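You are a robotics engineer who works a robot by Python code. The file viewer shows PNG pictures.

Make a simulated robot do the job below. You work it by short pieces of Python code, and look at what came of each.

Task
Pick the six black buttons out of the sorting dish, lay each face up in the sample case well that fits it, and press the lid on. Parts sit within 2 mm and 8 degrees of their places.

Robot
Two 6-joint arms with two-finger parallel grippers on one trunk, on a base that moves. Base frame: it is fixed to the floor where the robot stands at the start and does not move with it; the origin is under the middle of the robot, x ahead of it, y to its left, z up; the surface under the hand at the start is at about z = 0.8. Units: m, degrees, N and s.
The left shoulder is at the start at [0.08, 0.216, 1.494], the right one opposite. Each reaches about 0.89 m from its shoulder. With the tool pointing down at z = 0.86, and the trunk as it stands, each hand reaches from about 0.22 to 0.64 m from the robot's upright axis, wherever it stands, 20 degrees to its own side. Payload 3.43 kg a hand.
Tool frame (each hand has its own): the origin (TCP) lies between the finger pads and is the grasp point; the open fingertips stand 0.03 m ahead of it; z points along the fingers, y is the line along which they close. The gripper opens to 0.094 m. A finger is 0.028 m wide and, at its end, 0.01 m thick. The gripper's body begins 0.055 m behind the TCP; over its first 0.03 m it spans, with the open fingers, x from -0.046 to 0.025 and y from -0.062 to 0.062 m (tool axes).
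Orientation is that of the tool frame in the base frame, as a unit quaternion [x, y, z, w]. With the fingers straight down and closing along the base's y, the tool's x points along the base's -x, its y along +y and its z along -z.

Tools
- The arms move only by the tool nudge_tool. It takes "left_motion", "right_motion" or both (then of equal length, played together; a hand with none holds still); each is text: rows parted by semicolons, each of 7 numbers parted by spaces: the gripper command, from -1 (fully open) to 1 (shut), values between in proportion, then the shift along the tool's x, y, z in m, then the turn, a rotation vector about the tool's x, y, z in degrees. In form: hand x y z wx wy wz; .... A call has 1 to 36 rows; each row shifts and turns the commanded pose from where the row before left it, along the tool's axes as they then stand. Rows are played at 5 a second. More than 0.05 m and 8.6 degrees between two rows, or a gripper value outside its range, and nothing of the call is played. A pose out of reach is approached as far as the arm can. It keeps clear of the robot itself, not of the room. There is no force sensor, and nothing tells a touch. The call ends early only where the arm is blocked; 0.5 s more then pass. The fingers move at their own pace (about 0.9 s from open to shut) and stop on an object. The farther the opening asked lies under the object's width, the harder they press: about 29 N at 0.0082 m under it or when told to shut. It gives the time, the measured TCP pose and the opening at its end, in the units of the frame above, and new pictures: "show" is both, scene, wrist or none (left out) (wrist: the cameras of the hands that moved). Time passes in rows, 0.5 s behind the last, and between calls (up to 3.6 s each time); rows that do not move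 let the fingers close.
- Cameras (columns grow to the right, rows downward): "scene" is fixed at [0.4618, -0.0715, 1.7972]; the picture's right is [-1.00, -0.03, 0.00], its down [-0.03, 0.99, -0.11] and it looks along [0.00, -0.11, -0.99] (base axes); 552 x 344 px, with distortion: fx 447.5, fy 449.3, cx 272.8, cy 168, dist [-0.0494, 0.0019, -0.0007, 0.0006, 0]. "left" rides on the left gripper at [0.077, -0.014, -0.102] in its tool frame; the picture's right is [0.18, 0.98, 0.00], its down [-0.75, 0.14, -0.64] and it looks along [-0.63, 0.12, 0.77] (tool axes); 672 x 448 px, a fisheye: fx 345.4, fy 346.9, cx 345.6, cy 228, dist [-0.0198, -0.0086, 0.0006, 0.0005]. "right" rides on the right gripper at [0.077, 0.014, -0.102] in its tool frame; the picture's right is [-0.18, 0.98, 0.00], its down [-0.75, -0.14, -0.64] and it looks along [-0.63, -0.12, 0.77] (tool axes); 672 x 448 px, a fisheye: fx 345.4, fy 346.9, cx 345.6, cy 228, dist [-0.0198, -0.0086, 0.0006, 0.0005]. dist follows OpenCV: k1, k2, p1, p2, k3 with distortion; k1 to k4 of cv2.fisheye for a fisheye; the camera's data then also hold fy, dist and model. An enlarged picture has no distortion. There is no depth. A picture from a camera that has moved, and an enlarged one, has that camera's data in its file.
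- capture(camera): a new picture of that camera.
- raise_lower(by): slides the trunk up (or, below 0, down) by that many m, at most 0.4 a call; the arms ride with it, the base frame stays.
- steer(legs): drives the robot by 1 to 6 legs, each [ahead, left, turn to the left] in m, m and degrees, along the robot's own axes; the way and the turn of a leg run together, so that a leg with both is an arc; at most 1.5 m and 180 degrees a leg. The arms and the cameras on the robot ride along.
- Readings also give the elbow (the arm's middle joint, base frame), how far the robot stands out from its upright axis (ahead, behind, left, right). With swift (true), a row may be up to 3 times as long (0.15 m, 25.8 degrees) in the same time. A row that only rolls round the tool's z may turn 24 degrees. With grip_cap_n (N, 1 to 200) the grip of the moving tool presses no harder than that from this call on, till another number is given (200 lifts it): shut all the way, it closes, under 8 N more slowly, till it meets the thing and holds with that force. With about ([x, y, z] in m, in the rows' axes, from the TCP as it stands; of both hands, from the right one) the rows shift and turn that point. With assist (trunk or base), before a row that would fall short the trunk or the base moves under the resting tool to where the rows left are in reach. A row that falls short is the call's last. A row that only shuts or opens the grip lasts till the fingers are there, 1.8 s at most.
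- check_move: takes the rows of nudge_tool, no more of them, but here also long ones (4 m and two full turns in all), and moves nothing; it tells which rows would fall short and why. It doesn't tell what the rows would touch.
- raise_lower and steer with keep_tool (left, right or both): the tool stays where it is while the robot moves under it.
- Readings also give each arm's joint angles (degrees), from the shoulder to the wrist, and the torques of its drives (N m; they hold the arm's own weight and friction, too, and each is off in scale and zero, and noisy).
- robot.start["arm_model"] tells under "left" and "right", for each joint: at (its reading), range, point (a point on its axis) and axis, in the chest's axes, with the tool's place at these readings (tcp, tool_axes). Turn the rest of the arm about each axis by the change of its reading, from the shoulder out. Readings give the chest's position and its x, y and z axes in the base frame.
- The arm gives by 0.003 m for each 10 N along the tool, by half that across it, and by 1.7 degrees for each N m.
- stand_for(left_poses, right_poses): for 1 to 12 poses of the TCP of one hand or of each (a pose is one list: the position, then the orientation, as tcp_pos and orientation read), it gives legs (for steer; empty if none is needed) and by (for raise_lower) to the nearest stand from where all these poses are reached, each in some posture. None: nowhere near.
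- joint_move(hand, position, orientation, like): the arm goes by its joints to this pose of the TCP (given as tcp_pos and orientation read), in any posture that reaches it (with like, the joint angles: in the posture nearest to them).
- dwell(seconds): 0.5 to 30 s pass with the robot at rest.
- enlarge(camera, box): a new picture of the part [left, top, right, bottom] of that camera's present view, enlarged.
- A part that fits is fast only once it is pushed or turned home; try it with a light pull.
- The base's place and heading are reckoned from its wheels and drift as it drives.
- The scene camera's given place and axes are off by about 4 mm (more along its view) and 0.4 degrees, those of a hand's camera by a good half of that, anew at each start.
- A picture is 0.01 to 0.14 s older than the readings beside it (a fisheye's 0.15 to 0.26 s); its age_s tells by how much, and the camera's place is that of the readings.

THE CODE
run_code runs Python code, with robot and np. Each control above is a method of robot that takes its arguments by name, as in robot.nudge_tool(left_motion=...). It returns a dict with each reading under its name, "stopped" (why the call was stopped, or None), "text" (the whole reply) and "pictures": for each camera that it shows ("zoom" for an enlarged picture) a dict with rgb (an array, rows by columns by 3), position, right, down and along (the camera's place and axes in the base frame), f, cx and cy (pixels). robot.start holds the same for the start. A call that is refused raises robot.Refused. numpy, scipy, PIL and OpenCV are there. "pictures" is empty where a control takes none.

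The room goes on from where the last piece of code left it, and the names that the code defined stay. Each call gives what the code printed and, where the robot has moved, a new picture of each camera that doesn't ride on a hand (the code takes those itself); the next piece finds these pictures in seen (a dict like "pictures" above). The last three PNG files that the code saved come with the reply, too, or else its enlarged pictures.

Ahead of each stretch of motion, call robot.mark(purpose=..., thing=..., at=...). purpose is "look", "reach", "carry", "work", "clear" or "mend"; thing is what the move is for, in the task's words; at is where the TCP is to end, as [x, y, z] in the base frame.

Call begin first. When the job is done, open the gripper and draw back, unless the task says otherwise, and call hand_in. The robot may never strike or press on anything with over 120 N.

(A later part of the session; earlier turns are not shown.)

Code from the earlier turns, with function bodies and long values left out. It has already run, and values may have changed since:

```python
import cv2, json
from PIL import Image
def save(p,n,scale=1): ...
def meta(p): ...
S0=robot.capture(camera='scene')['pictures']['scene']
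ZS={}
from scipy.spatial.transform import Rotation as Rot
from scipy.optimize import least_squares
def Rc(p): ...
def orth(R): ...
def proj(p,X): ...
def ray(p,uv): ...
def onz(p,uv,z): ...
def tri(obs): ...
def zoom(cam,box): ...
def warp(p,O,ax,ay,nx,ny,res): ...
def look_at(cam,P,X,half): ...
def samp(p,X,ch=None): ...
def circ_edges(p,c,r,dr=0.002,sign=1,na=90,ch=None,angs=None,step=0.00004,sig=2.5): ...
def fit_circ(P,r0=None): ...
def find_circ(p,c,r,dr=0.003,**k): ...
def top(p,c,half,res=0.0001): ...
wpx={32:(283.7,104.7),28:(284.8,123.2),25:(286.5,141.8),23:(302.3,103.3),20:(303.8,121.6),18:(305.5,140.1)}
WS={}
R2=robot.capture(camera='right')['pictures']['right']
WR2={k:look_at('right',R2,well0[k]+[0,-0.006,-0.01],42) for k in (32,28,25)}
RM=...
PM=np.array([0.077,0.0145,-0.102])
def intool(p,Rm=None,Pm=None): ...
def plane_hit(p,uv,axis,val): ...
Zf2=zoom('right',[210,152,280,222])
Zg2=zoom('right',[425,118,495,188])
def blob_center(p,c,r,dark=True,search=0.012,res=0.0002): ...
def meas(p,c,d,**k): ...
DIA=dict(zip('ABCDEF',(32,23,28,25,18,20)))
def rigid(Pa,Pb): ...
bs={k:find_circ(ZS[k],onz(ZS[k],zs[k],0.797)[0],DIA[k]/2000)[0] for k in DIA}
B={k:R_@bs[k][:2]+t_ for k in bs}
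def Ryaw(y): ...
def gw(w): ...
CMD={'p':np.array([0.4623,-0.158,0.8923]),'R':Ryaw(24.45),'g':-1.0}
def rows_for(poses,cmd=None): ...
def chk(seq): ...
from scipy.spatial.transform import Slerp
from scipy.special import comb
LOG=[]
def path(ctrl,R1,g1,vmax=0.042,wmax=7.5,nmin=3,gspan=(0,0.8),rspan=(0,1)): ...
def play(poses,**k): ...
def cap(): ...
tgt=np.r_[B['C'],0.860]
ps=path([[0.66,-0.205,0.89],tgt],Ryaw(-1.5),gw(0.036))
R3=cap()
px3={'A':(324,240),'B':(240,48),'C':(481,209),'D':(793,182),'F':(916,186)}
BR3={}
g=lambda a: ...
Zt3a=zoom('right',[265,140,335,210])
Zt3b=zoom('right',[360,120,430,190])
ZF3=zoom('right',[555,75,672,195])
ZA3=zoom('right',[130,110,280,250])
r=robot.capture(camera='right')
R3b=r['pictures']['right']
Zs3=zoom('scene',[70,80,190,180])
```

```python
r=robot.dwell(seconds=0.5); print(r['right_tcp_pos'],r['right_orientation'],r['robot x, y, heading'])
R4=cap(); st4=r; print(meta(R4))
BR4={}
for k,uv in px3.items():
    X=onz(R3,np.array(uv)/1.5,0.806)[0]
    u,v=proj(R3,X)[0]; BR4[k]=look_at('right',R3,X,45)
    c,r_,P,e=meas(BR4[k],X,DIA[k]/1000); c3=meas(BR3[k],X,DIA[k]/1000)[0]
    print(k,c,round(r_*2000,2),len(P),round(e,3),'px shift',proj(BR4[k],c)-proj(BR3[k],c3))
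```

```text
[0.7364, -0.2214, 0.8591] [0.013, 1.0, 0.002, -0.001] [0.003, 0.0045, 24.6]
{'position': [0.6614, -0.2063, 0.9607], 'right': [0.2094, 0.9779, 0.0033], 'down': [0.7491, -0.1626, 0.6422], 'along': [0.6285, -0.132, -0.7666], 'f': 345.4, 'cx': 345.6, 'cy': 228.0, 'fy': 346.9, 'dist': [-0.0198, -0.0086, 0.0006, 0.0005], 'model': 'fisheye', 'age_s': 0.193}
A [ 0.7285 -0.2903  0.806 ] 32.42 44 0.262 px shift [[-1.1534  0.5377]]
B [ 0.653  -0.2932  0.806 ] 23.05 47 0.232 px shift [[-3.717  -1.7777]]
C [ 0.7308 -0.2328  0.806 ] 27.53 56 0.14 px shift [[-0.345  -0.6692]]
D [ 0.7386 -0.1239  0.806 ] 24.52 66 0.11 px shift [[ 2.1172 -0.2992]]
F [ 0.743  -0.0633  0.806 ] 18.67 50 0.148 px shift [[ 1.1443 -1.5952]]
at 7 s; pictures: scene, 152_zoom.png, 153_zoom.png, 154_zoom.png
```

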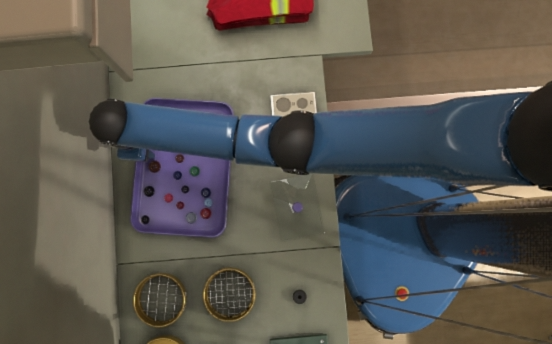

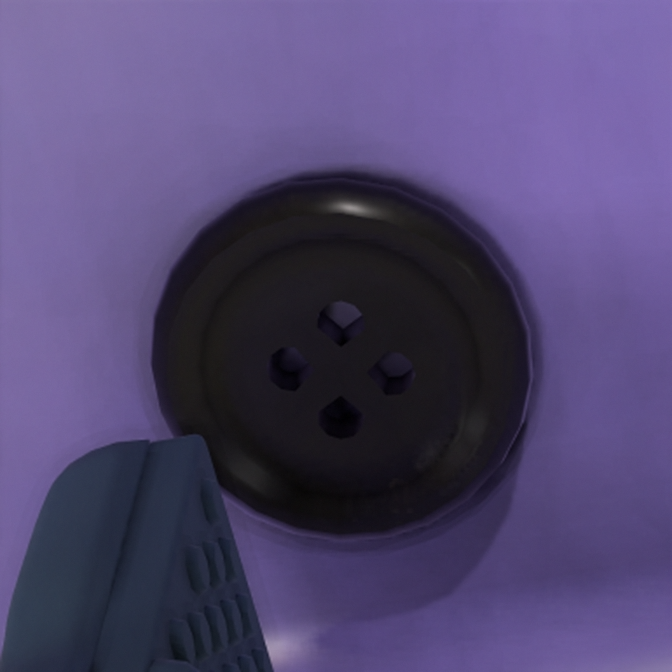

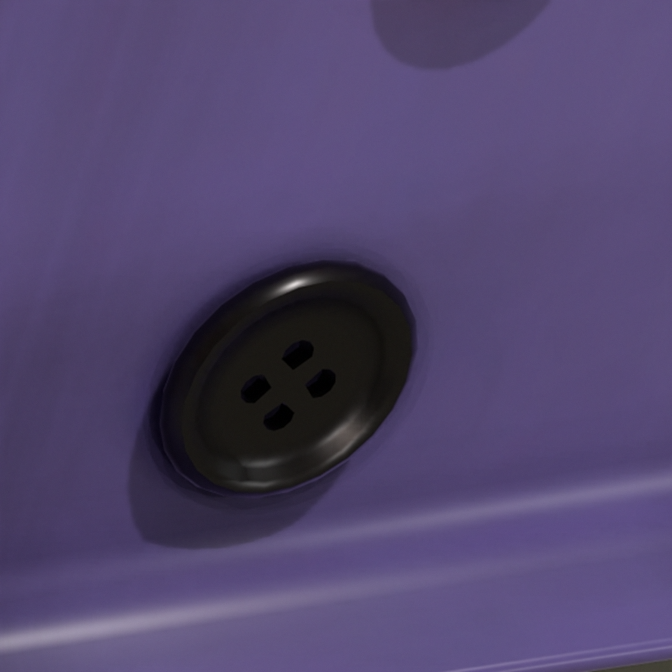

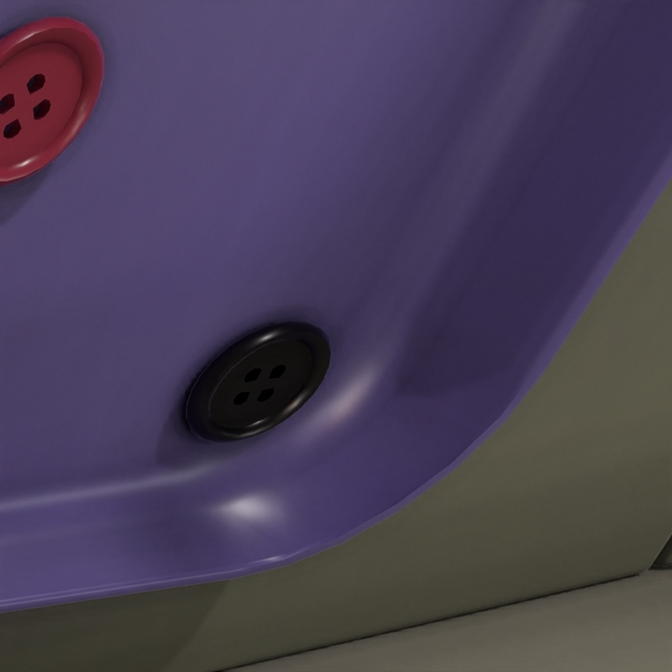

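```python
def shifted(p,d):
    q=dict(p); q['position']=p['position']+np.array(d); return q
dd=(0.0941-0.0361)/2
print('L junction',tri([(shifted(intool(Zf2),[0,dd,0]),(254,165)),(intool(Zt3a),(287,165))]))
print('R junction',tri([(shifted(intool(Zg2),[0,-dd,0]),(309,142)),(intool(Zt3b),(313,190))]))
print('L corner',tri([(shifted(intool(Zf2),[0,dd,0]),(312,159)),(intool(Zt3a),(343,158))]))
print('R corner',tri([(shifted(intool(Zg2),[0,-dd,0]),(246,156)),(intool(Zt3b),(256,203))]))
# thick-disc silhouette fit
def sil_pts(p,c,d,ch=(0,0,1),dr=0.003,na=120):
    P,s=circ_edges(p,c,d/2,dr,ch=ch,na=na); k=s>0.35*np.median(s); return proj(p,P[k])
def sil_res(o,D,c,R,h):
    t=(c[2]-o[2])/D[:,2]; q=o[:2]+D[:,:2]*t[:,None]-c[:2]; m=D[:,:2]/D[:,2:3]
    s=np.clip(-(q*m).sum(1)/(m*m).sum(1),-h,h); return np.linalg.norm(q+m*s[:,None],axis=1)-R
ES={k:ray(ZS[k],sil_pts(ZS[k],bs[k],DIA[k]/1000)) for k in DIA}
c4={k:meas(BR4[k],onz(R3,np.array(px3[k])/1.5,0.806)[0],DIA[k]/1000)[0] for k in px3}
E4={k:ray(BR4[k],sil_pts(BR4[k],c4[k],DIA[k]/1000)) for k in px3}
for k in px3:
    f=lambda x:sil_res(R4['position'],E4[k],np.array([x[0],x[1],x[2]]),DIA[k]/2000*0.995,x[3])*1000
    s=least_squares(f,[*c4[k][:2],0.803,0.001],loss='cauchy',f_scale=0.1,x_scale=0.001); print(k,s.x,np.median(np.abs(s.fun)))
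for k in DIA:
    f=lambda x:sil_res(S0['position'],ES[k],np.array([x[0],x[1],0.80]),x[2],0.001)*1000
    s=least_squares(f,[*bs[k][:2],DIA[k]/2000],loss='cauchy',f_scale=0.1,x_scale=0.001); print(k,s.x,s.x[2]*2000/DIA[k],np.median(np.abs(s.fun)))
```

```text
L junction (array([ 0.0129, -0.0213,  0.0335]), [0.0001, 0.0001])
R junction (array([0.0126, 0.023 , 0.0334]), [0.0001, 0.0001])
L corner (array([ 0.0121, -0.0182,  0.0346]), [0.0, 0.0])
R corner (array([0.0121, 0.0197, 0.0341]), [0.0001, 0.0001])
A [  0.7273  -0.2886  44.9781 -44.1692] 0.22252460325082254
B [ 0.6525 -0.2976  0.7976  0.0018] 0.06696245128059736
C [ 0.7339 -0.2345  0.875  -0.0756] 0.13177837070891835
D [ 0.7397 -0.1228  0.8241 -0.0203] 0.11228417022247049
F [ 0.7421 -0.0662  0.9002 -0.0908] 0.40184728772479483
A [ 0.7292 -0.2923  0.0156] 0.9778186560833011 0.06908423166939251
B [ 0.6511 -0.2951  0.0112] 0.9721241177823847 0.06559788169429454
C [ 0.7321 -0.2332  0.0136] 0.9733811281747461 0.07500875127040493
D [ 0.7403 -0.1202  0.0122] 0.9738418441824902 0.07931131047596122
E [ 0.6594 -0.1272  0.0087] 0.9713817640247174 0.045616701680360576
F [ 0.7458 -0.057   0.0097] 0.9687596917330261 0.06302489301621919
at 7 s; pictures: none, as the robot has not moved
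```

```python
PMC=PM+np.array([0.0018,-0.0007,-0.0038])   # camera in the tool frame, so that the fingertip centre is (0,0,0.03)
def fitb(o,D,c0,z,h,R0_,freeR=True):
    f=lambda x:np.r_[sil_res(o,D,np.array([x[0],x[1],z]),x[2],h)*1000,(x[2]-R0_)*(1 if freeR else 1e5)]
    s=least_squares(f,[c0[0],c0[1],R0_],loss='cauchy',f_scale=0.12,x_scale=0.001); return s.x,np.median(np.abs(s.fun))
bsn={k:fitb(S0['position'],ES[k],bs[k],0.795,0.001,DIA[k]/2000)[0] for k in DIA}
for z in (0.799,0.801,0.803):
  for h in (0.0006,0.0012):
    b4={k:fitb(R4['position'],E4[k],onz(R4,proj(R4,c4[k]),z)[0],z,h,DIA[k]/2000) for k in px3}
    R_,t_,th,res=rigid([bsn[k] for k in px3],[b4[k][0] for k in px3])
    print(z,h,'th',round(th,2),'res',np.round(res*1000,1).tolist(),'dia',[round(b4[k][0][2]*2000,2) for k in px3],[round(b4[k][1],2) for k in px3])
tiles=[]
for k in px3:
    im=g(BR4[k]['rgb']).copy()
    for u,v in sil_pts(BR4[k],c4[k],DIA[k]/1000): cv2.circle(im,(int(round(u)),int(round(v))),1,(255,255,0),-1)
    tiles.append(im[100:600,90:590])
tiles.append(tiles[0]*0)
Image.fromarray(np.vstack([np.hstack(tiles[:3]),np.hstack(tiles[3:])])).save('a.png')
```

```text
0.799 0.0006 th 0.21 res [[0.2, -0.5], [-0.3, -0.5], [-0.2, -0.0], [0.1, 0.4], [0.2, 0.6]] dia [np.float64(33.18), np.float64(23.6), np.float64(28.22), np.float64(24.75), np.float64(20.17)] [np.float64(0.18), np.float64(0.17), np.float64(0.16), np.float64(0.07), np.float64(0.21)]
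0.799 0.0012 th 0.23 res [[0.2, -0.4], [-0.2, -0.2], [-0.2, -0.2], [0.0, 0.2], [0.2, 0.6]] dia [np.float64(32.49), np.float64(23.14), np.float64(27.53), np.float64(24.53), np.float64(19.4)] [np.float64(0.15), np.float64(0.08), np.float64(0.15), np.float64(0.15), np.float64(0.24)]
0.801 0.0006 th 0.25 res [[0.1, 0.7], [0.5, 0.8], [-0.3, 0.4], [-0.1, -0.7], [-0.2, -1.1]] dia [np.float64(32.76), np.float64(23.3), np.float64(27.86), np.float64(24.43), np.float64(19.47)] [np.float64(0.17), np.float64(0.17), np.float64(0.16), np.float64(0.07), np.float64(0.15)]
0.801 0.0012 th 0.21 res [[0.0, 0.8], [0.7, 0.9], [-0.3, 0.2], [-0.3, -0.8], [-0.1, -1.1]] dia [np.float64(32.07), np.float64(22.84), np.float64(27.18), np.float64(24.23), np.float64(18.83)] [np.float64(0.15), np.float64(0.08), np.float64(0.15), np.float64(0.16), np.float64(0.2)]
0.803 0.0006 th 0.25 res [[-0.1, 1.9], [1.4, 2.1], [-0.4, 0.5], [-0.4, -1.6], [-0.5, -2.8]] dia [np.float64(32.34), np.float64(23.0), np.float64(27.03), np.float64(24.12), np.float64(19.23)] [np.float64(0.17), np.float64(0.16), np.float64(0.16), np.float64(0.06), np.float64(0.14)]
0.803 0.0012 th 0.24 res [[-0.1, 1.9], [1.5, 2.1], [-0.5, 0.6], [-0.4, -1.5], [-0.5, -3.1]] dia [np.float64(31.64), np.float64(22.55), np.float64(26.83), np.float64(23.43), np.float64(19.06)] [np.float64(0.14), np.float64(0.07), np.float64(0.15), np.float64(0.15), np.float64(0.17)]
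at 7 s; pictures: a.png
```

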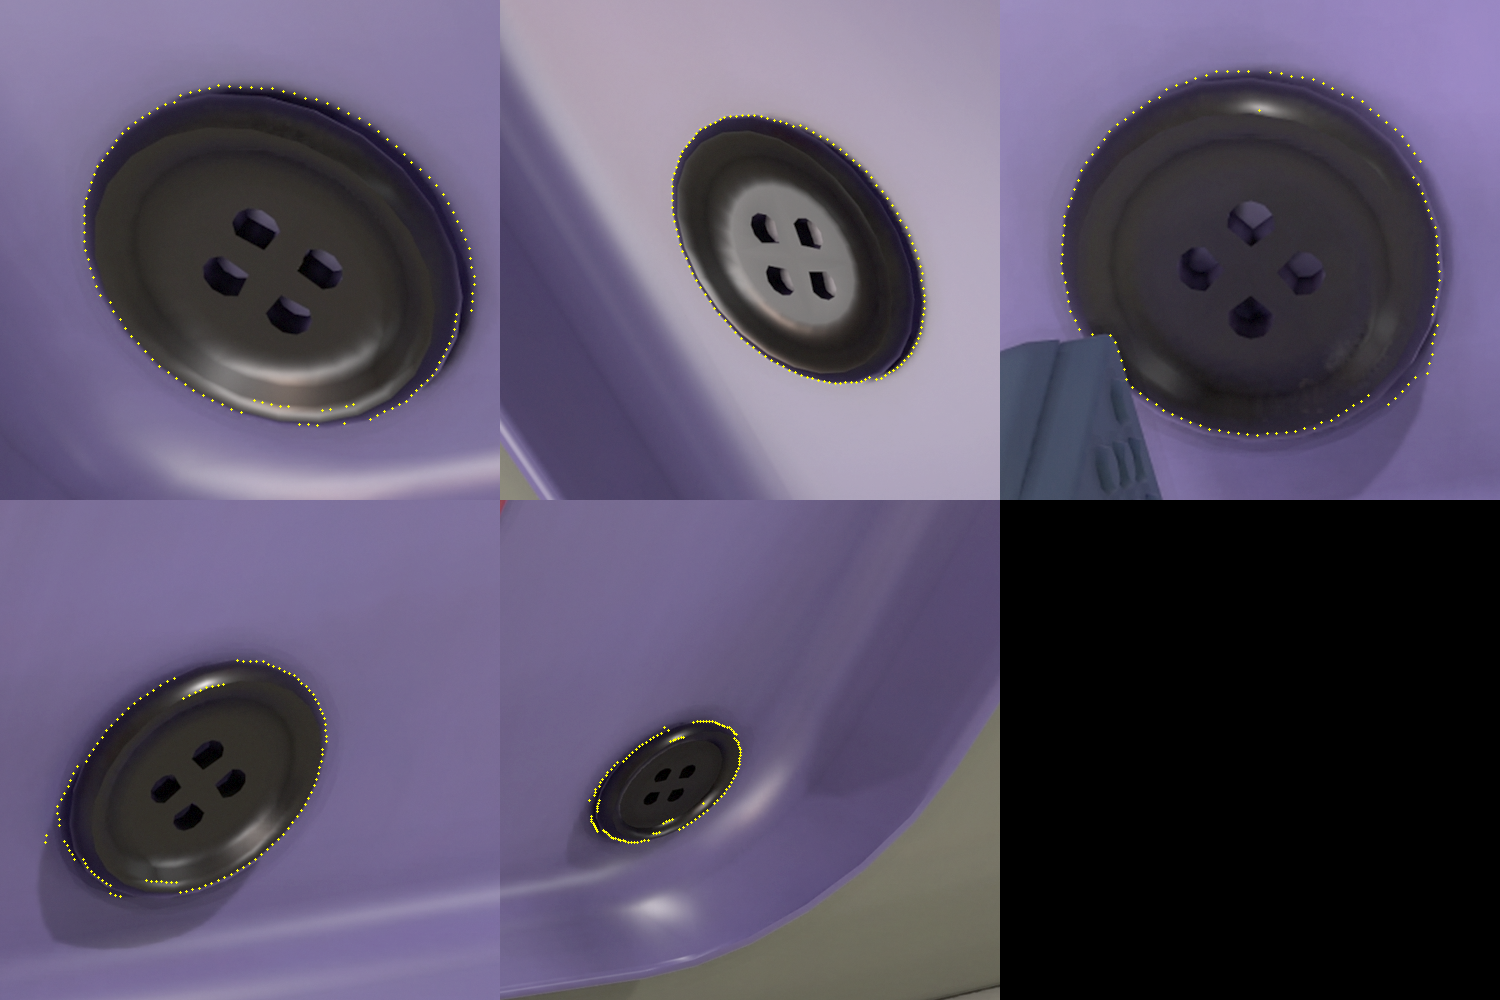

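```python
def tool_of(p):
    Rt=orth(Rc(p))@RM.T; return p['position']-Rt@PMC,Rt
def tip_of(p):
    o,Rt=tool_of(p); return o+Rt@np.array([0,0,0.03])
b4={k:fitb(R4['position'],E4[k],onz(R4,proj(R4,c4[k]),0.7997)[0],0.7997,0.001,DIA[k]/2000)[0] for k in px3}
R_,t_,th,res=rigid([bsn[k] for k in px3],[b4[k] for k in px3])
tp=tip_of(R4); print('tip',tp,'cmd',CMD['p'])
off=CMD['p'][:2]-tp[:2]      # commanded frame minus picture frame
B={k:R_@bsn[k][:2]+t_+off for k in DIA}; print(B, 'C direct',b4['C'][:2]+off)
ZFLOOR=CMD['p'][2]-(tp[2]-0.7977)-0.03; print('floor in commanded frame',ZFLOOR)
tgt=np.r_[B['C'],ZFLOOR+0.03]
robot.mark(purpose='reach',thing='black 28 mm button',at=list(tgt))
ps=path([tgt+[0,0,0.022],tgt+[0,0,0.012],tgt],CMD['R'],CMD['g'],vmax=0.011)
r=play(ps); R5=cap(); print(meta(R5),tip_of(R5))
Z5=zoom('right',[265,125,425,255]); Image.fromarray(g(Z5['rgb'])).resize((1100,1100),Image.LANCZOS).save('a.png')
```

```text
tip [ 0.7398 -0.2215  0.8248] cmd [ 0.7376 -0.2189  0.86  ]
{'A': array([ 0.7288, -0.2908]), 'B': array([ 0.6503, -0.2939]), 'C': array([ 0.7315, -0.2314]), 'D': array([ 0.7393, -0.1178]), 'E': array([ 0.658 , -0.1251]), 'F': array([ 0.7445, -0.0543])} C direct [ 0.7312 -0.2316]
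floor in commanded frame 0.8028585127845572
rows 5 stopped None t 7.9 tcp [0.7327, -0.2358, 0.8341] err mm [ 1.2 -4.4  1.2] rot err [ 0.23 -0.    0.01] w 0.0361 chest z 1.3635
   q [31.7, 40.0, 0.0, 43.9, 0.2, -83.8, -5.8] tau [-0.21, 18.82, 0.06, 7.6, -0.19, 0.06, -0.02]
{'position': [0.6553, -0.2196, 0.9356], 'right': [0.2083, 0.9781, 0.0044], 'down': [0.7488, -0.1625, 0.6426], 'along': [0.6292, -0.1306, -0.7662], 'f': 345.4, 'cx': 345.6, 'cy': 228.0, 'fy': 346.9, 'dist': [-0.0198, -0.0086, 0.0006, 0.0005], 'model': 'fisheye', 'age_s': 0.205} [ 0.7339 -0.2346  0.7998]
at 8 s; pictures: scene, a.png
```

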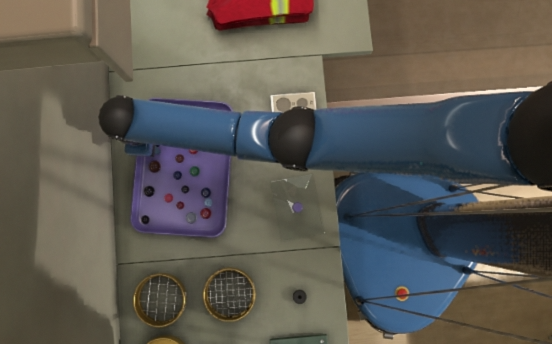

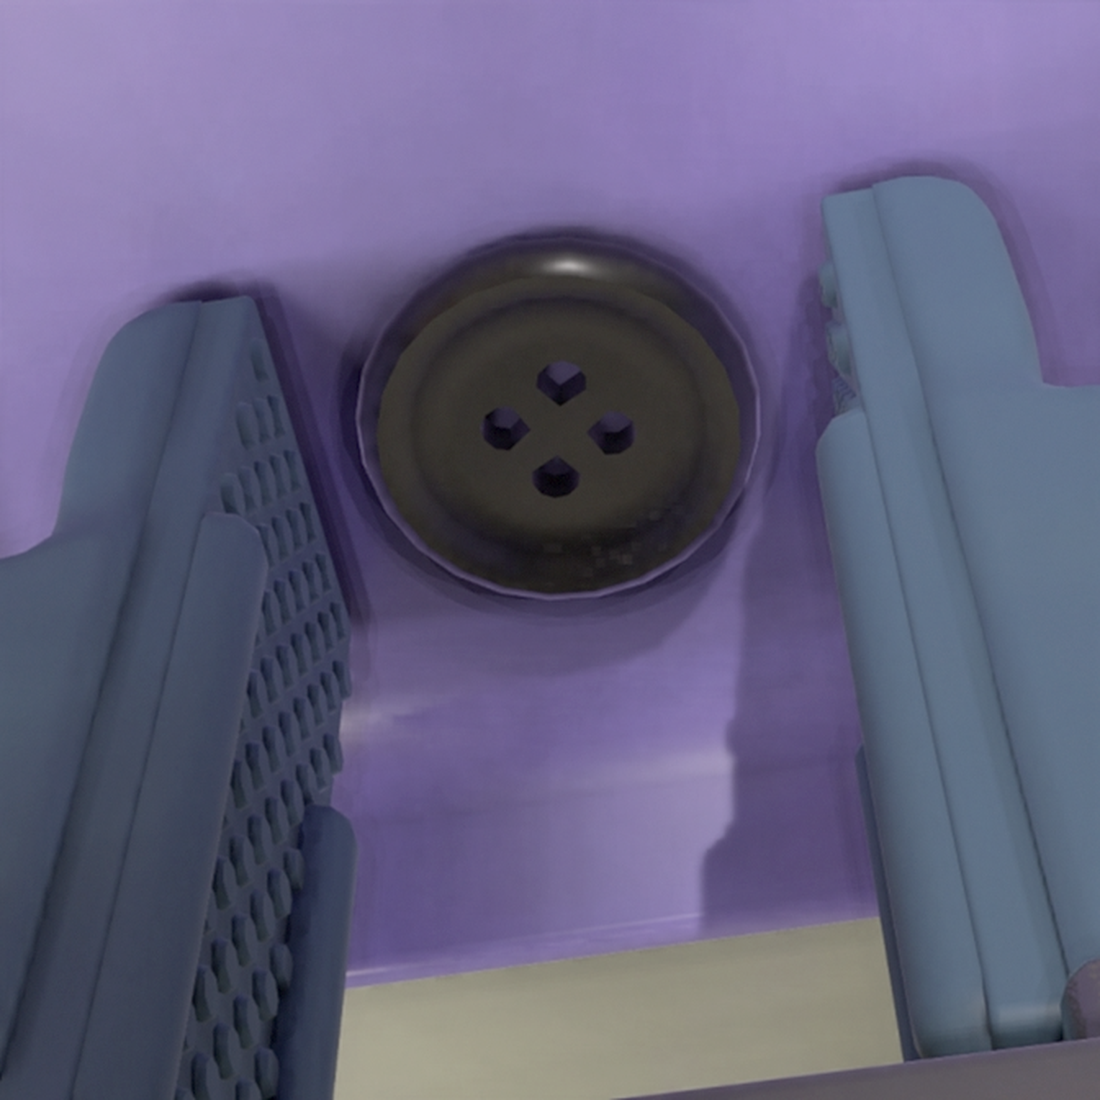

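```python
def T(p): return intool(p,RM,PMC)
Z5c=look_at('right',T(R5),[0,0,0.028],45); save({'rgb':g(Z5c['rgb'])},'a.png',1.5)
def width_at(p,uvl,uvr):
    a,b=ray(p,[uvl,uvr]); return np.degrees(np.arccos(a@b))
s=672/1100
print('holes now',plane_hit(T(Z5),np.array([[561,382],[505,428],[612,432],[556,477]])*s,2,0.027))
print('holes before',plane_hit(T(BR4['C']),np.array([[340,322],[288,369],[392,373],[340,417]]),2,0.053))
print('sil now',plane_hit(T(Z5),np.array([[358,420],[760,425],[560,236],[557,598]])*s,2,0.028))
print('sil before',plane_hit(T(BR4['C']),np.array([[151,352],[532,365],[340,175],[340,539]]),2,0.054))
```

```text
holes now [[ 0.0058  0.0005  0.027 ]
 [ 0.0031 -0.0038  0.027 ]
 [ 0.0015  0.0032  0.027 ]
 [-0.0013 -0.0012  0.027 ]]
holes before [[ 0.01   -0.0121  0.053 ]
 [ 0.0072 -0.0166  0.053 ]
 [ 0.0055 -0.0092  0.053 ]
 [ 0.0028 -0.0138  0.053 ]]
sil now [[ 0.005  -0.0136  0.028 ]
 [-0.0004  0.013   0.028 ]
 [ 0.0156  0.0023  0.028 ]
 [-0.0118 -0.0031  0.028 ]]
sil before [[ 0.0099 -0.0263  0.054 ]
 [ 0.0037  0.0008  0.054 ]
 [ 0.0201 -0.0097  0.054 ]
 [-0.0077 -0.0163  0.054 ]]
at 8 s; pictures: a.png
```

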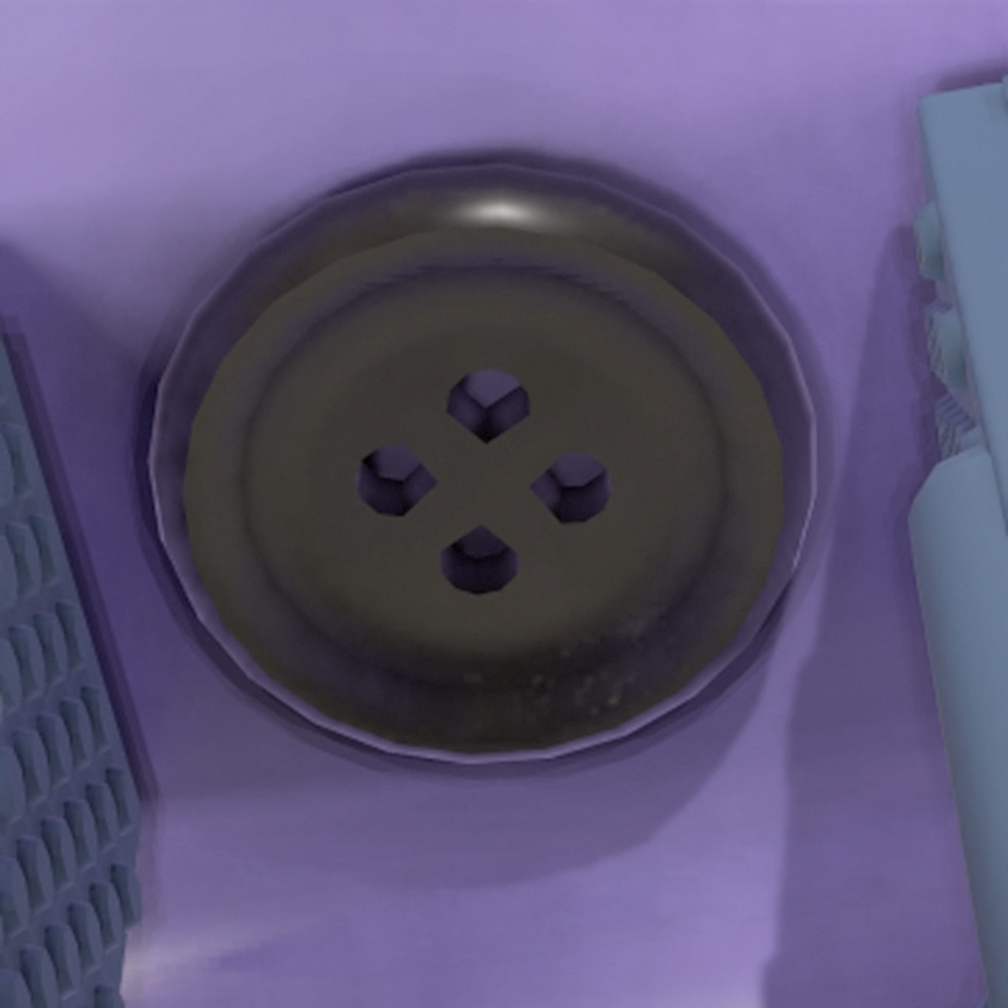

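```python
def shift_between(p,q,c,half,res=0.00005):
    a=top(p,c,half,res).astype(np.float32).mean(2); b=top(q,c,half+0.005,res).astype(np.float32).mean(2)
    a=np.log(a+10);b=np.log(b+10)
    Rr=cv2.matchTemplate(b,a,cv2.TM_CCOEFF_NORMED); i,j=np.unravel_index(Rr.argmax(),Rr.shape); n0=0.005/res
    return np.array([-(i-n0)*res,-(j-n0)*res]),Rr.max()
BR5={k:look_at('right',R5,np.r_[b4[k][:2],0.8],45) for k in 'ABCDF'}
P4=[];P5=[]
for k in 'ABCDF':
    c=np.r_[b4[k][:2],0.8005]; d,sc=shift_between(BR4[k],BR5[k],c,DIA[k]/1000*0.25); print(k,d*1000,sc)
    if sc>0.6: P4.append(c[:2]);P5.append(c[:2]+d)
P4=np.array(P4);P5=np.array(P5); sc=np.sqrt(((P4-P4.mean(0))**2).sum()/((P5-P5.mean(0))**2).sum())
d5=(R5['position'][2]-0.8005)*sc; print('scale',sc,'cam above hole plane',d5,'descent',R4['position'][2]-0.8005-d5)
Image.fromarray(np.hstack([g(BR5[k]['rgb']) for k in 'ADF'])).save('a.png')
```

```text
A [-0.95  0.25] 0.932421
B [0.5  0.35] 0.9798995
C [-0.95 -0.75] 0.82343924
D [-1.15 -2.7 ] 0.9565565
F [-1.15 -3.7 ] 0.9819703
scale 1.0173148627527488 cam above hole plane 0.13743923795789637 descent 0.022760762042103644
at 8 s; pictures: none, as the robot has not moved
```

```python
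r=robot.dwell(seconds=0.5); print(r['right_tcp_pos'],r['right_orientation'],r['right_joint angles'],r['right_joint torques'])
R6=cap(); print(meta(R6))
BR6={k:look_at('right',R5,np.r_[b4[k][:2],0.8],45) for k in 'ABCDF'}
def descent(BA,BB,keys,z=0.8005):
    Pa=[];Pb=[]
    for k in keys:
        c=np.r_[b4[k][:2],z]; d,sc=shift_between(BA[k],BB[k],c,DIA[k]/1000*0.25); print(k,d*1000,sc)
        Pa.append(c[:2]);Pb.append(c[:2]+d)
    Pa=np.array(Pa);Pb=np.array(Pb); sc=np.sqrt(((Pa-Pa.mean(0))**2).sum()/((Pb-Pb.mean(0))**2).sum())
    k=keys[0]; d=(BB[k]['position'][2]-z)*sc; print('above plane',d,'descent',BA[k]['position'][2]-z-d)
descent(BR4,BR6,'ABCDF')
Z6=zoom('right',[265,125,425,255]); Image.fromarray(g(Z6['rgb'])).resize((1100,1100),Image.LANCZOS).save('a.png')
```

```text
[0.7324, -0.2357, 0.834] [0.013, 1.0, 0.001, 0.0] [31.7, 40.0, 0.0, 44.0, 0.1, -83.8, -5.8] [-0.47, 19.47, -0.04, 7.75, -0.08, -0.11, -0.02]
{'position': [0.6549, -0.2193, 0.9355], 'right': [0.2081, 0.9781, 0.0025], 'down': [0.7484, -0.1609, 0.6434], 'along': [0.6298, -0.132, -0.7655], 'f': 345.4, 'cx': 345.6, 'cy': 228.0, 'fy': 346.9, 'dist': [-0.0198, -0.0086, 0.0006, 0.0005], 'model': 'fisheye', 'age_s': 0.184}
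A [-1.05 -0.2 ] 0.9403474
B [-1.1 -0.2] 0.9931098
C [-0.95 -0.1 ] 0.80357903
D [-0.95  0.15] 0.9550058
F [-0.85  0.4 ] 0.98968154
above plane 0.1346832654320177 descent 0.025516734567982313
at 8 s; pictures: scene, a.png
```

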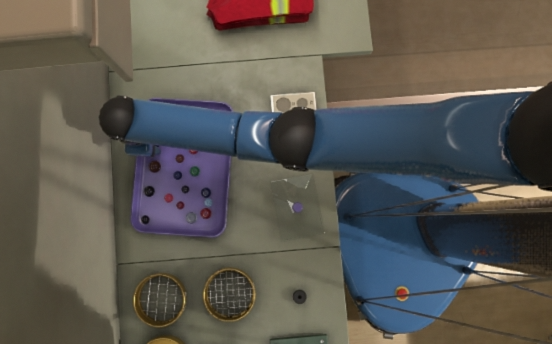

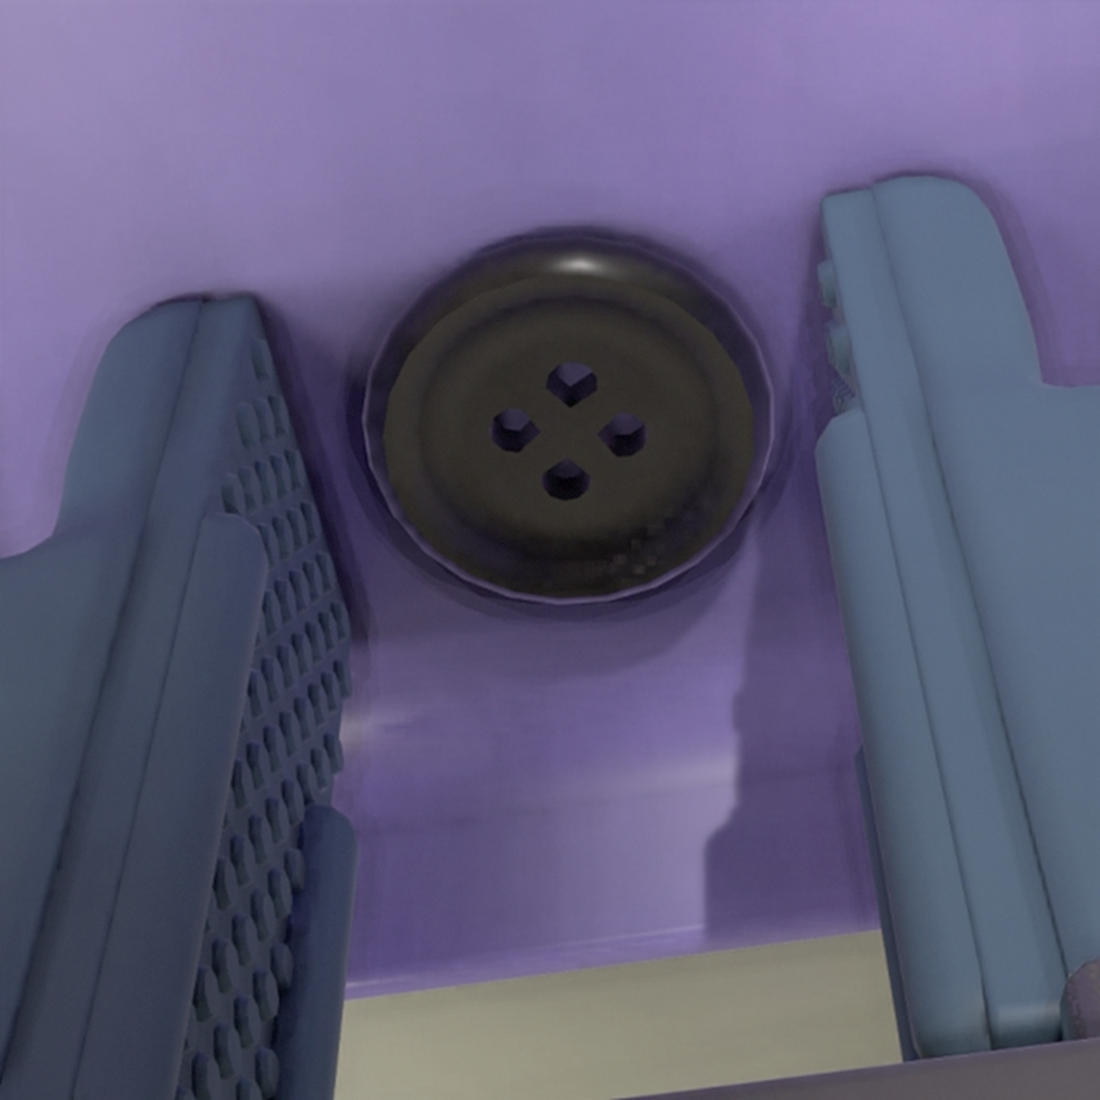

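```python
ZFLOOR=0.8045
W={k:R_@meas(WS[k],onz(S0,wpx[k],0.8135)[0],(k+1.1)/1000)[0][:2]+t_+off for k in wpx}; print(W)
def hold(n,g_=None): return [(CMD['p'].copy(),CMD['R'],CMD['g'] if g_ is None else g_)]*n
robot.mark(purpose='reach',thing='black 28 mm button',at=list(CMD['p']))
p1=CMD['p']+[-0.001,0,0.0012]
r=play([(p1,CMD['R'],CMD['g']),(p1,CMD['R'],1.0)],grip_cap_n=12)
Z=zoom('right',[265,125,425,255]); save({'rgb':g(Z['rgb'])},'a.png',1.5)
```

```text
{32: array([ 0.4433, -0.3204]), 28: array([ 0.4386, -0.2786]), 25: array([ 0.4341, -0.237 ]), 23: array([ 0.4014, -0.3252]), 20: array([ 0.3967, -0.2834]), 18: array([ 0.3922, -0.2418])}
rows 2 stopped None t 10.6 tcp [0.7294, -0.2323, 0.8336] err mm [-1.1 -0.9 -0.5] rot err [-0.   -0.11  0.01] w 0.0267 chest z 1.3634
   q [31.5, 39.7, 0.0, 44.6, 0.0, -84.1, -5.6] tau [-0.62, 21.22, -0.23, 9.26, -0.02, -0.06, 0.0]
at 11 s; pictures: scene, a.png
```

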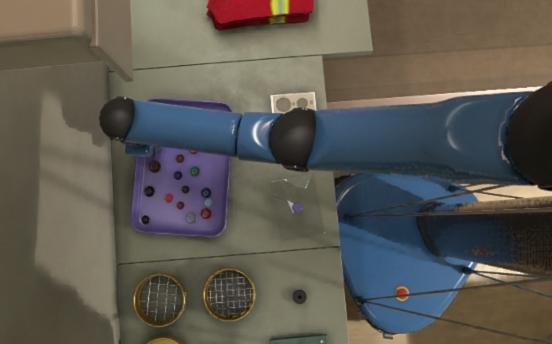

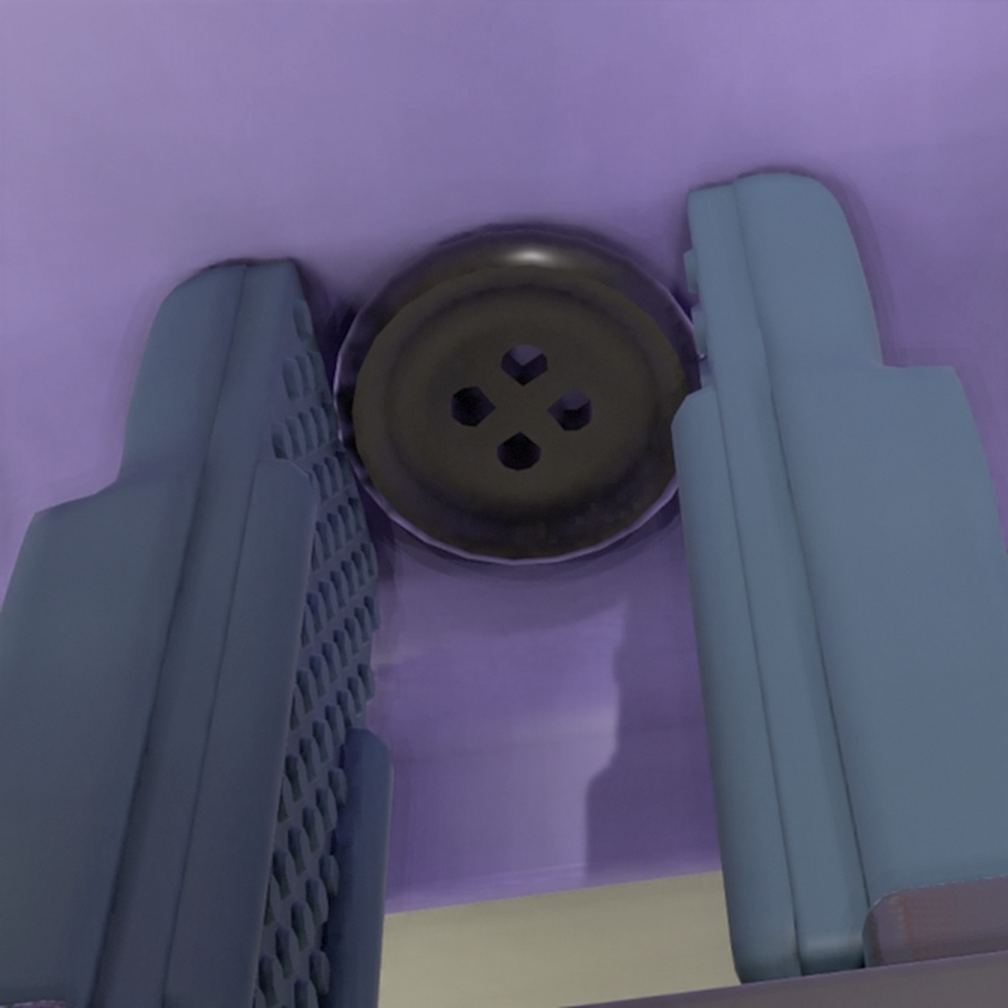

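```python
Zgrip=Z
ZTOP=0.8245
def carry_to(xy,R1,z=None,zs=0.905):
    p0=CMD['p']; z=ZTOP+0.03+0.012 if z is None else z; e=np.r_[xy,z]
    return path([np.r_[p0[:2],zs-0.005],np.r_[p0[:2]*0.85+xy*0.15,zs],np.r_[p0[:2]*0.15+xy*0.85,zs-0.012],e],R1,CMD['g'],rspan=(0.12,0.95))
def settle(ps,n=2): return ps+[ps[-1]]*n
robot.mark(purpose='carry',thing='black 28 mm button to its well',at=[*W[28],ZTOP+0.03])
ps=carry_to(W[28],Ryaw(6)); print(np.array([p[0] for p in ps]))
r=play(settle(ps)); R7=cap(); print(meta(R7),tip_of(R7)); save(R7,'a.png',1.5)
Z7=zoom('right',[265,110,425,250]); save({'rgb':g(Z7['rgb'])},'b.png',1.5)
```

```text
[[ 0.7304 -0.2314  0.8389]
 [ 0.7286 -0.2317  0.8529]
 [ 0.7179 -0.2335  0.8726]
 [ 0.692  -0.2376  0.8866]
 [ 0.6576 -0.2432  0.8926]
 [ 0.6192 -0.2494  0.894 ]
 [ 0.5797 -0.2558  0.8926]
 [ 0.5415 -0.262   0.8893]
 [ 0.5068 -0.2676  0.8847]
 [ 0.4776 -0.2723  0.8794]
 [ 0.4559 -0.2758  0.8737]
 [ 0.4428 -0.2779  0.8687]
 [ 0.4386 -0.2786  0.8665]]
rows 15 stopped None t 13.7 tcp [0.4382, -0.2798, 0.8658] err mm [-0.4 -1.2 -0.7] rot err [ 0.23  0.01 -0.04] w 0.0267 chest z 1.3634
   q [47.4, -7.7, 0.0, 117.4, 0.2, -109.8, -28.9] tau [-0.73, 7.31, 0.04, 9.39, -0.05, -0.16, 0.04]
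{'position': [0.3614, -0.2737, 0.969], 'right': [0.0808, 0.9967, 0.0032], 'down': [0.7641, -0.064, 0.6419], 'along': [0.64, -0.0494, -0.7668], 'f': 345.4, 'cx': 345.6, 'cy': 228.0, 'fy': 346.9, 'dist': [-0.0198, -0.0086, 0.0006, 0.0005], 'model': 'fisheye', 'age_s': 0.196} [ 0.4411 -0.2786  0.8331]
at 14 s; pictures: scene, a.png, b.png
```

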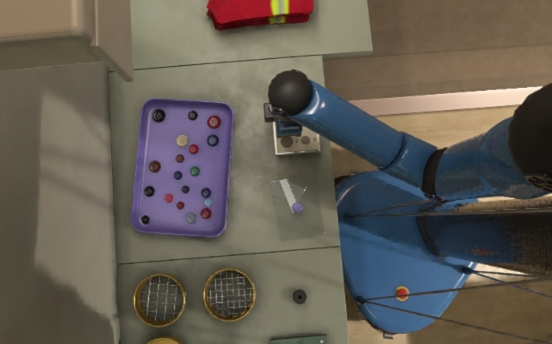

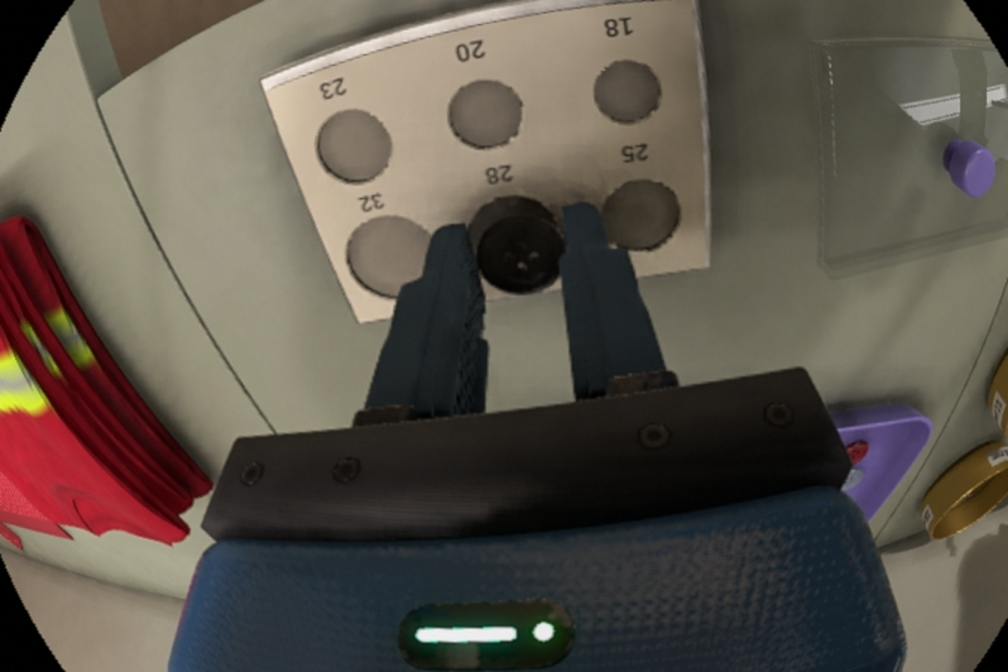

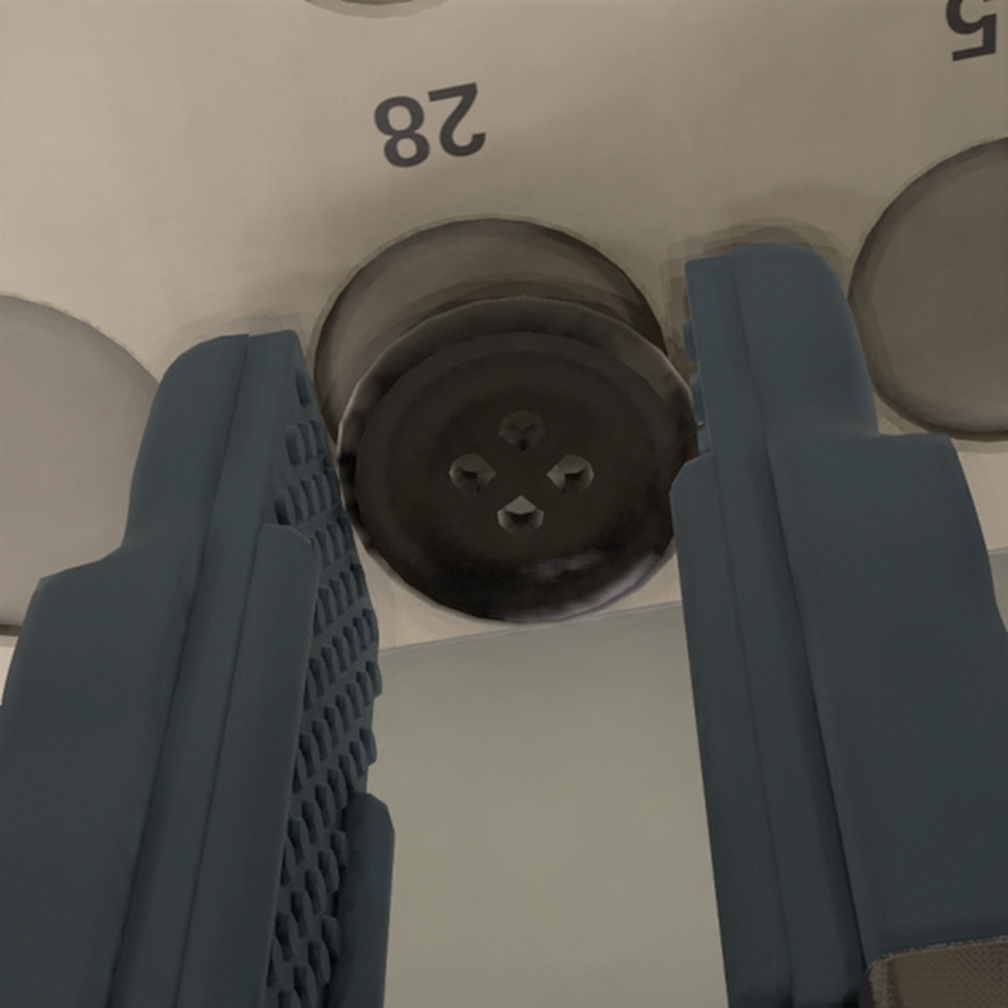

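```python
GRID={32:(0.021,-0.042),28:(0.021,0),25:(0.021,0.042),23:(-0.021,-0.042),20:(-0.021,0),18:(-0.021,0.042)}
def case_fit(P,keys,guess,z0,show=None,fixtilt=False):
    """P: full hand picture; guess: well -> xy in that picture's frame. Returns wells in the picture's frame"""
    D={};pics={}
    for k in keys:
        c=np.r_[guess[k][:2],z0]; p=look_at('right',P,c,46); pics[k]=p
        c1=blob_center(p,c,(k+1.1)/2000,search=0.005)
        E,s=circ_edges(p,c1,(k+1.1)/2000,0.0013,na=120); ok=s>0.3*np.median(s)
        D[k]=ray(p,proj(p,E[ok]))
    o=P['position']; c0=np.mean([guess[k][:2] for k in GRID],0); v=guess[25][:2]-guess[32][:2]
    def pose(x): return Rot.from_rotvec([x[4],x[5],0])*Rot.from_euler('z',x[3]),np.array(x[:3])
    def f(x):
        Rr,tt=pose(x); oo=Rr.inv().apply(o-tt); out=[]
        for k in D:
            d=Rr.inv().apply(D[k]); q=oo[:2]-d[:,:2]*(oo[2]/d[:,2:3])
            out.append((np.linalg.norm(q-GRID[k],axis=1)-(k/2000+x[6]))*1000)
        w=300 if not fixtilt else 3000
        return np.r_[np.concatenate(out),x[4]*w*0.2,x[5]*w*0.2,(x[6]-0.00056)*3000]
    x=[*c0,z0,np.arctan2(-v[0],v[1]),0,0,0.00056]
    for fs in (0.5,0.15,0.06): s=least_squares(f,x,loss='cauchy',f_scale=fs,x_scale=0.001); x=s.x
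    Rr,tt=pose(x); out={k:Rr.apply([*GRID[k],0])+tt for k in GRID}
    print('case centre',tt,'yaw %.2f tilt %.2f %.2f clear %.2f inl %.2f'%(*np.degrees(x[3:6]),x[6]*1000,np.mean(np.abs(s.fun)<0.12)))
    if show:
        im=top(P,tt,0.075,0.00015).copy(); a=np.linspace(0,2*np.pi,60)
        for k in GRID:
            for q in out[k][:2]+(k/2000+x[6])*np.c_[np.cos(a),np.sin(a)]:
                cv2.circle(im,(int((tt[1]+0.075-q[1])/0.00015),int((tt[0]+0.075-q[0])/0.00015)),1,(255,0,0),-1)
        Image.fromarray(im).save(show)
    return out,np.degrees(x[3]),tt
def guess_wells(P):
    d=tip_of(P)[:2]-(CMD['p']+CMD['R'].apply([0,0,0.03]))[:2]; return {k:W[k][:2]+d for k in W}
w7,yw7,cc7=case_fit(R7,[23,20,18,25,32],guess_wells(R7),0.819,show='a.png')
o7,Rt7=tool_of(R7)
print('well 28 in tool',Rt7.T@(w7[28]-o7), 'rel tip',w7[28]-tip_of(R7))
Z7c=look_at('right',T(R7),[0,0,0.028],45); save({'rgb':(255*(Z7c['rgb']/255.)**0.55).astype(np.uint8)},'b.png',1.5)
print('grip holes',plane_hit(T(Zgrip),np.array([[524,364],[472,406],[571,411],[519,452]])/1.5,2,0.028).mean(0))
print('now holes',plane_hit(T(Z7),np.array([[521,429],[471,471],[571,472],[520,515]])/1.5,2,0.028).mean(0))
```

```text
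case centre [ 0.4209 -0.2834  0.8191] yaw 6.45 tilt 0.02 -0.19 clear 0.55 inl 0.98
well 28 in tool [-0.0004 -0.0025  0.0439] rel tip [ 0.0007 -0.0024 -0.0139]
grip holes [0.0004 0.     0.028 ]
now holes [0.0006 0.0001 0.028 ]
at 14 s; pictures: a.png, b.png
```

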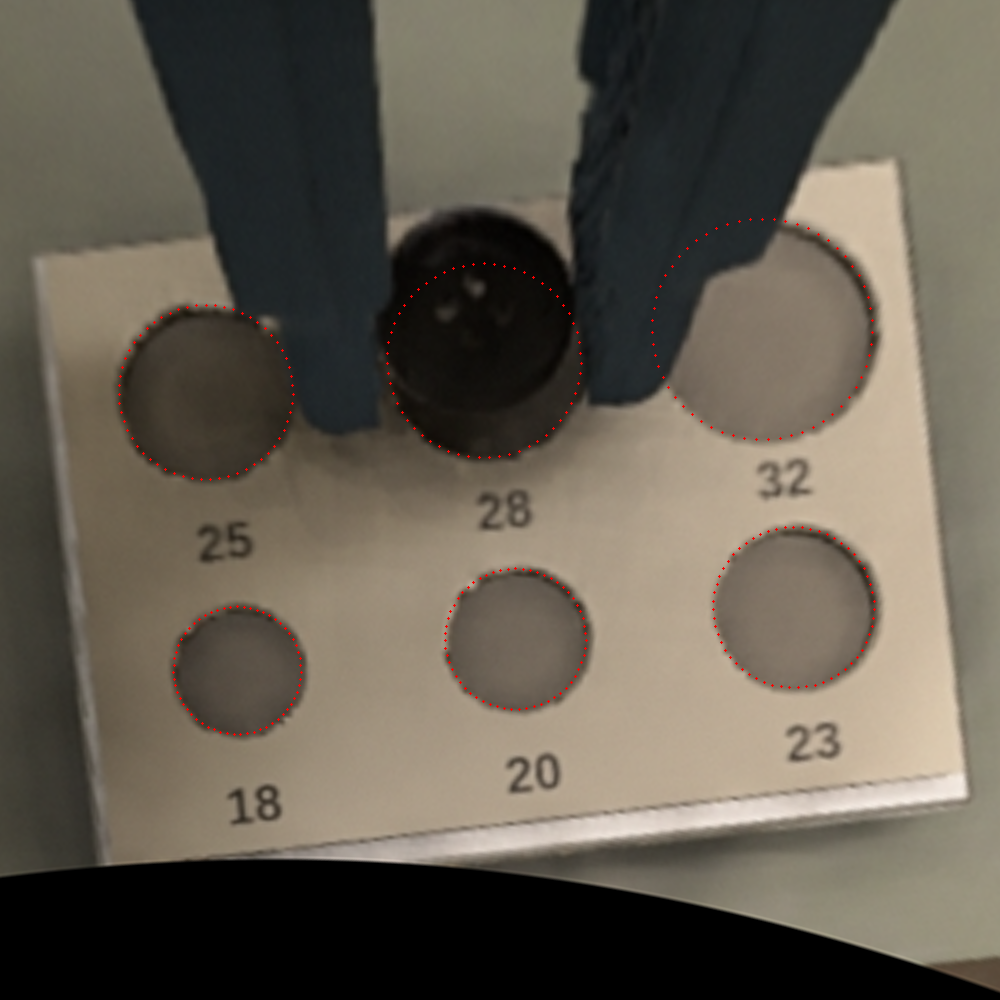

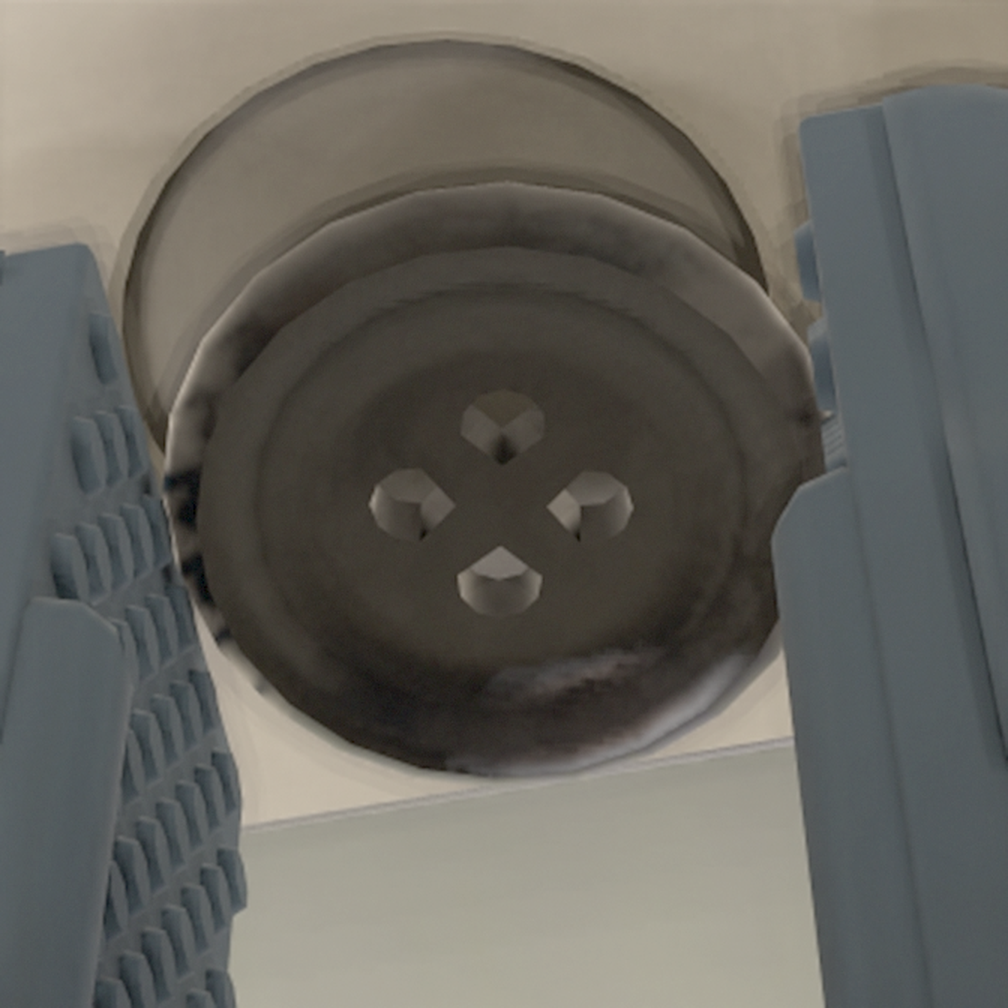

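```python
d=CMD['p']+CMD['R'].apply([0,0,0.03])-tip_of(R7)
W={k:(w7[k]+d)[:2] for k in w7}; print(W, 'well level cmd',(w7[28]+d)[2])
inhand=np.array([0.0004,0,0])
tgt=np.r_[W[28],CMD['p'][2]-0.0124]-CMD['R'].apply(inhand)
robot.mark(purpose='carry',thing='black 28 mm button into its well',at=list(tgt))
r=play(settle(path([tgt+[0,0,0.008],tgt],CMD['R'],CMD['g'],vmax=0.007)))
R8=cap(); w8,_,_=case_fit(R8,[23,20,18,25,32],guess_wells(R8),0.819)
print('well-button',(w8[28]-tip_of(R8)-CMD['R'].apply(inhand))*1000)
Z8c=look_at('right',T(R7),[0,0,0.028],45); save({'rgb':(255*(Z8c['rgb']/255.)**0.55).astype(np.uint8)},'b.png',1.5)
```

```text
{32: array([ 0.444 , -0.3228]), 28: array([ 0.4393, -0.2811]), 25: array([ 0.4345, -0.2393]), 23: array([ 0.4022, -0.3275]), 20: array([ 0.3975, -0.2858]), 18: array([ 0.3928, -0.244 ])} well level cmd 0.8225863630637508
rows 5 stopped None t 14.8 tcp [0.439, -0.2833, 0.8535] err mm [-0.7 -2.3 -0.6] rot err [ 0.23  0.01 -0.04] w 0.0267 chest z 1.3634
   q [47.9, -7.8, 0.0, 115.2, 0.2, -107.5, -29.3] tau [-0.35, 6.37, -0.35, 9.91, -0.03, -0.07, 0.01]
case centre [ 0.4204 -0.2832  0.8182] yaw 6.45 tilt 0.03 -0.30 clear 0.55 inl 0.96
well-button [ 0.0992  0.3304 -1.3534]
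at 15 s; pictures: scene, b.png
```

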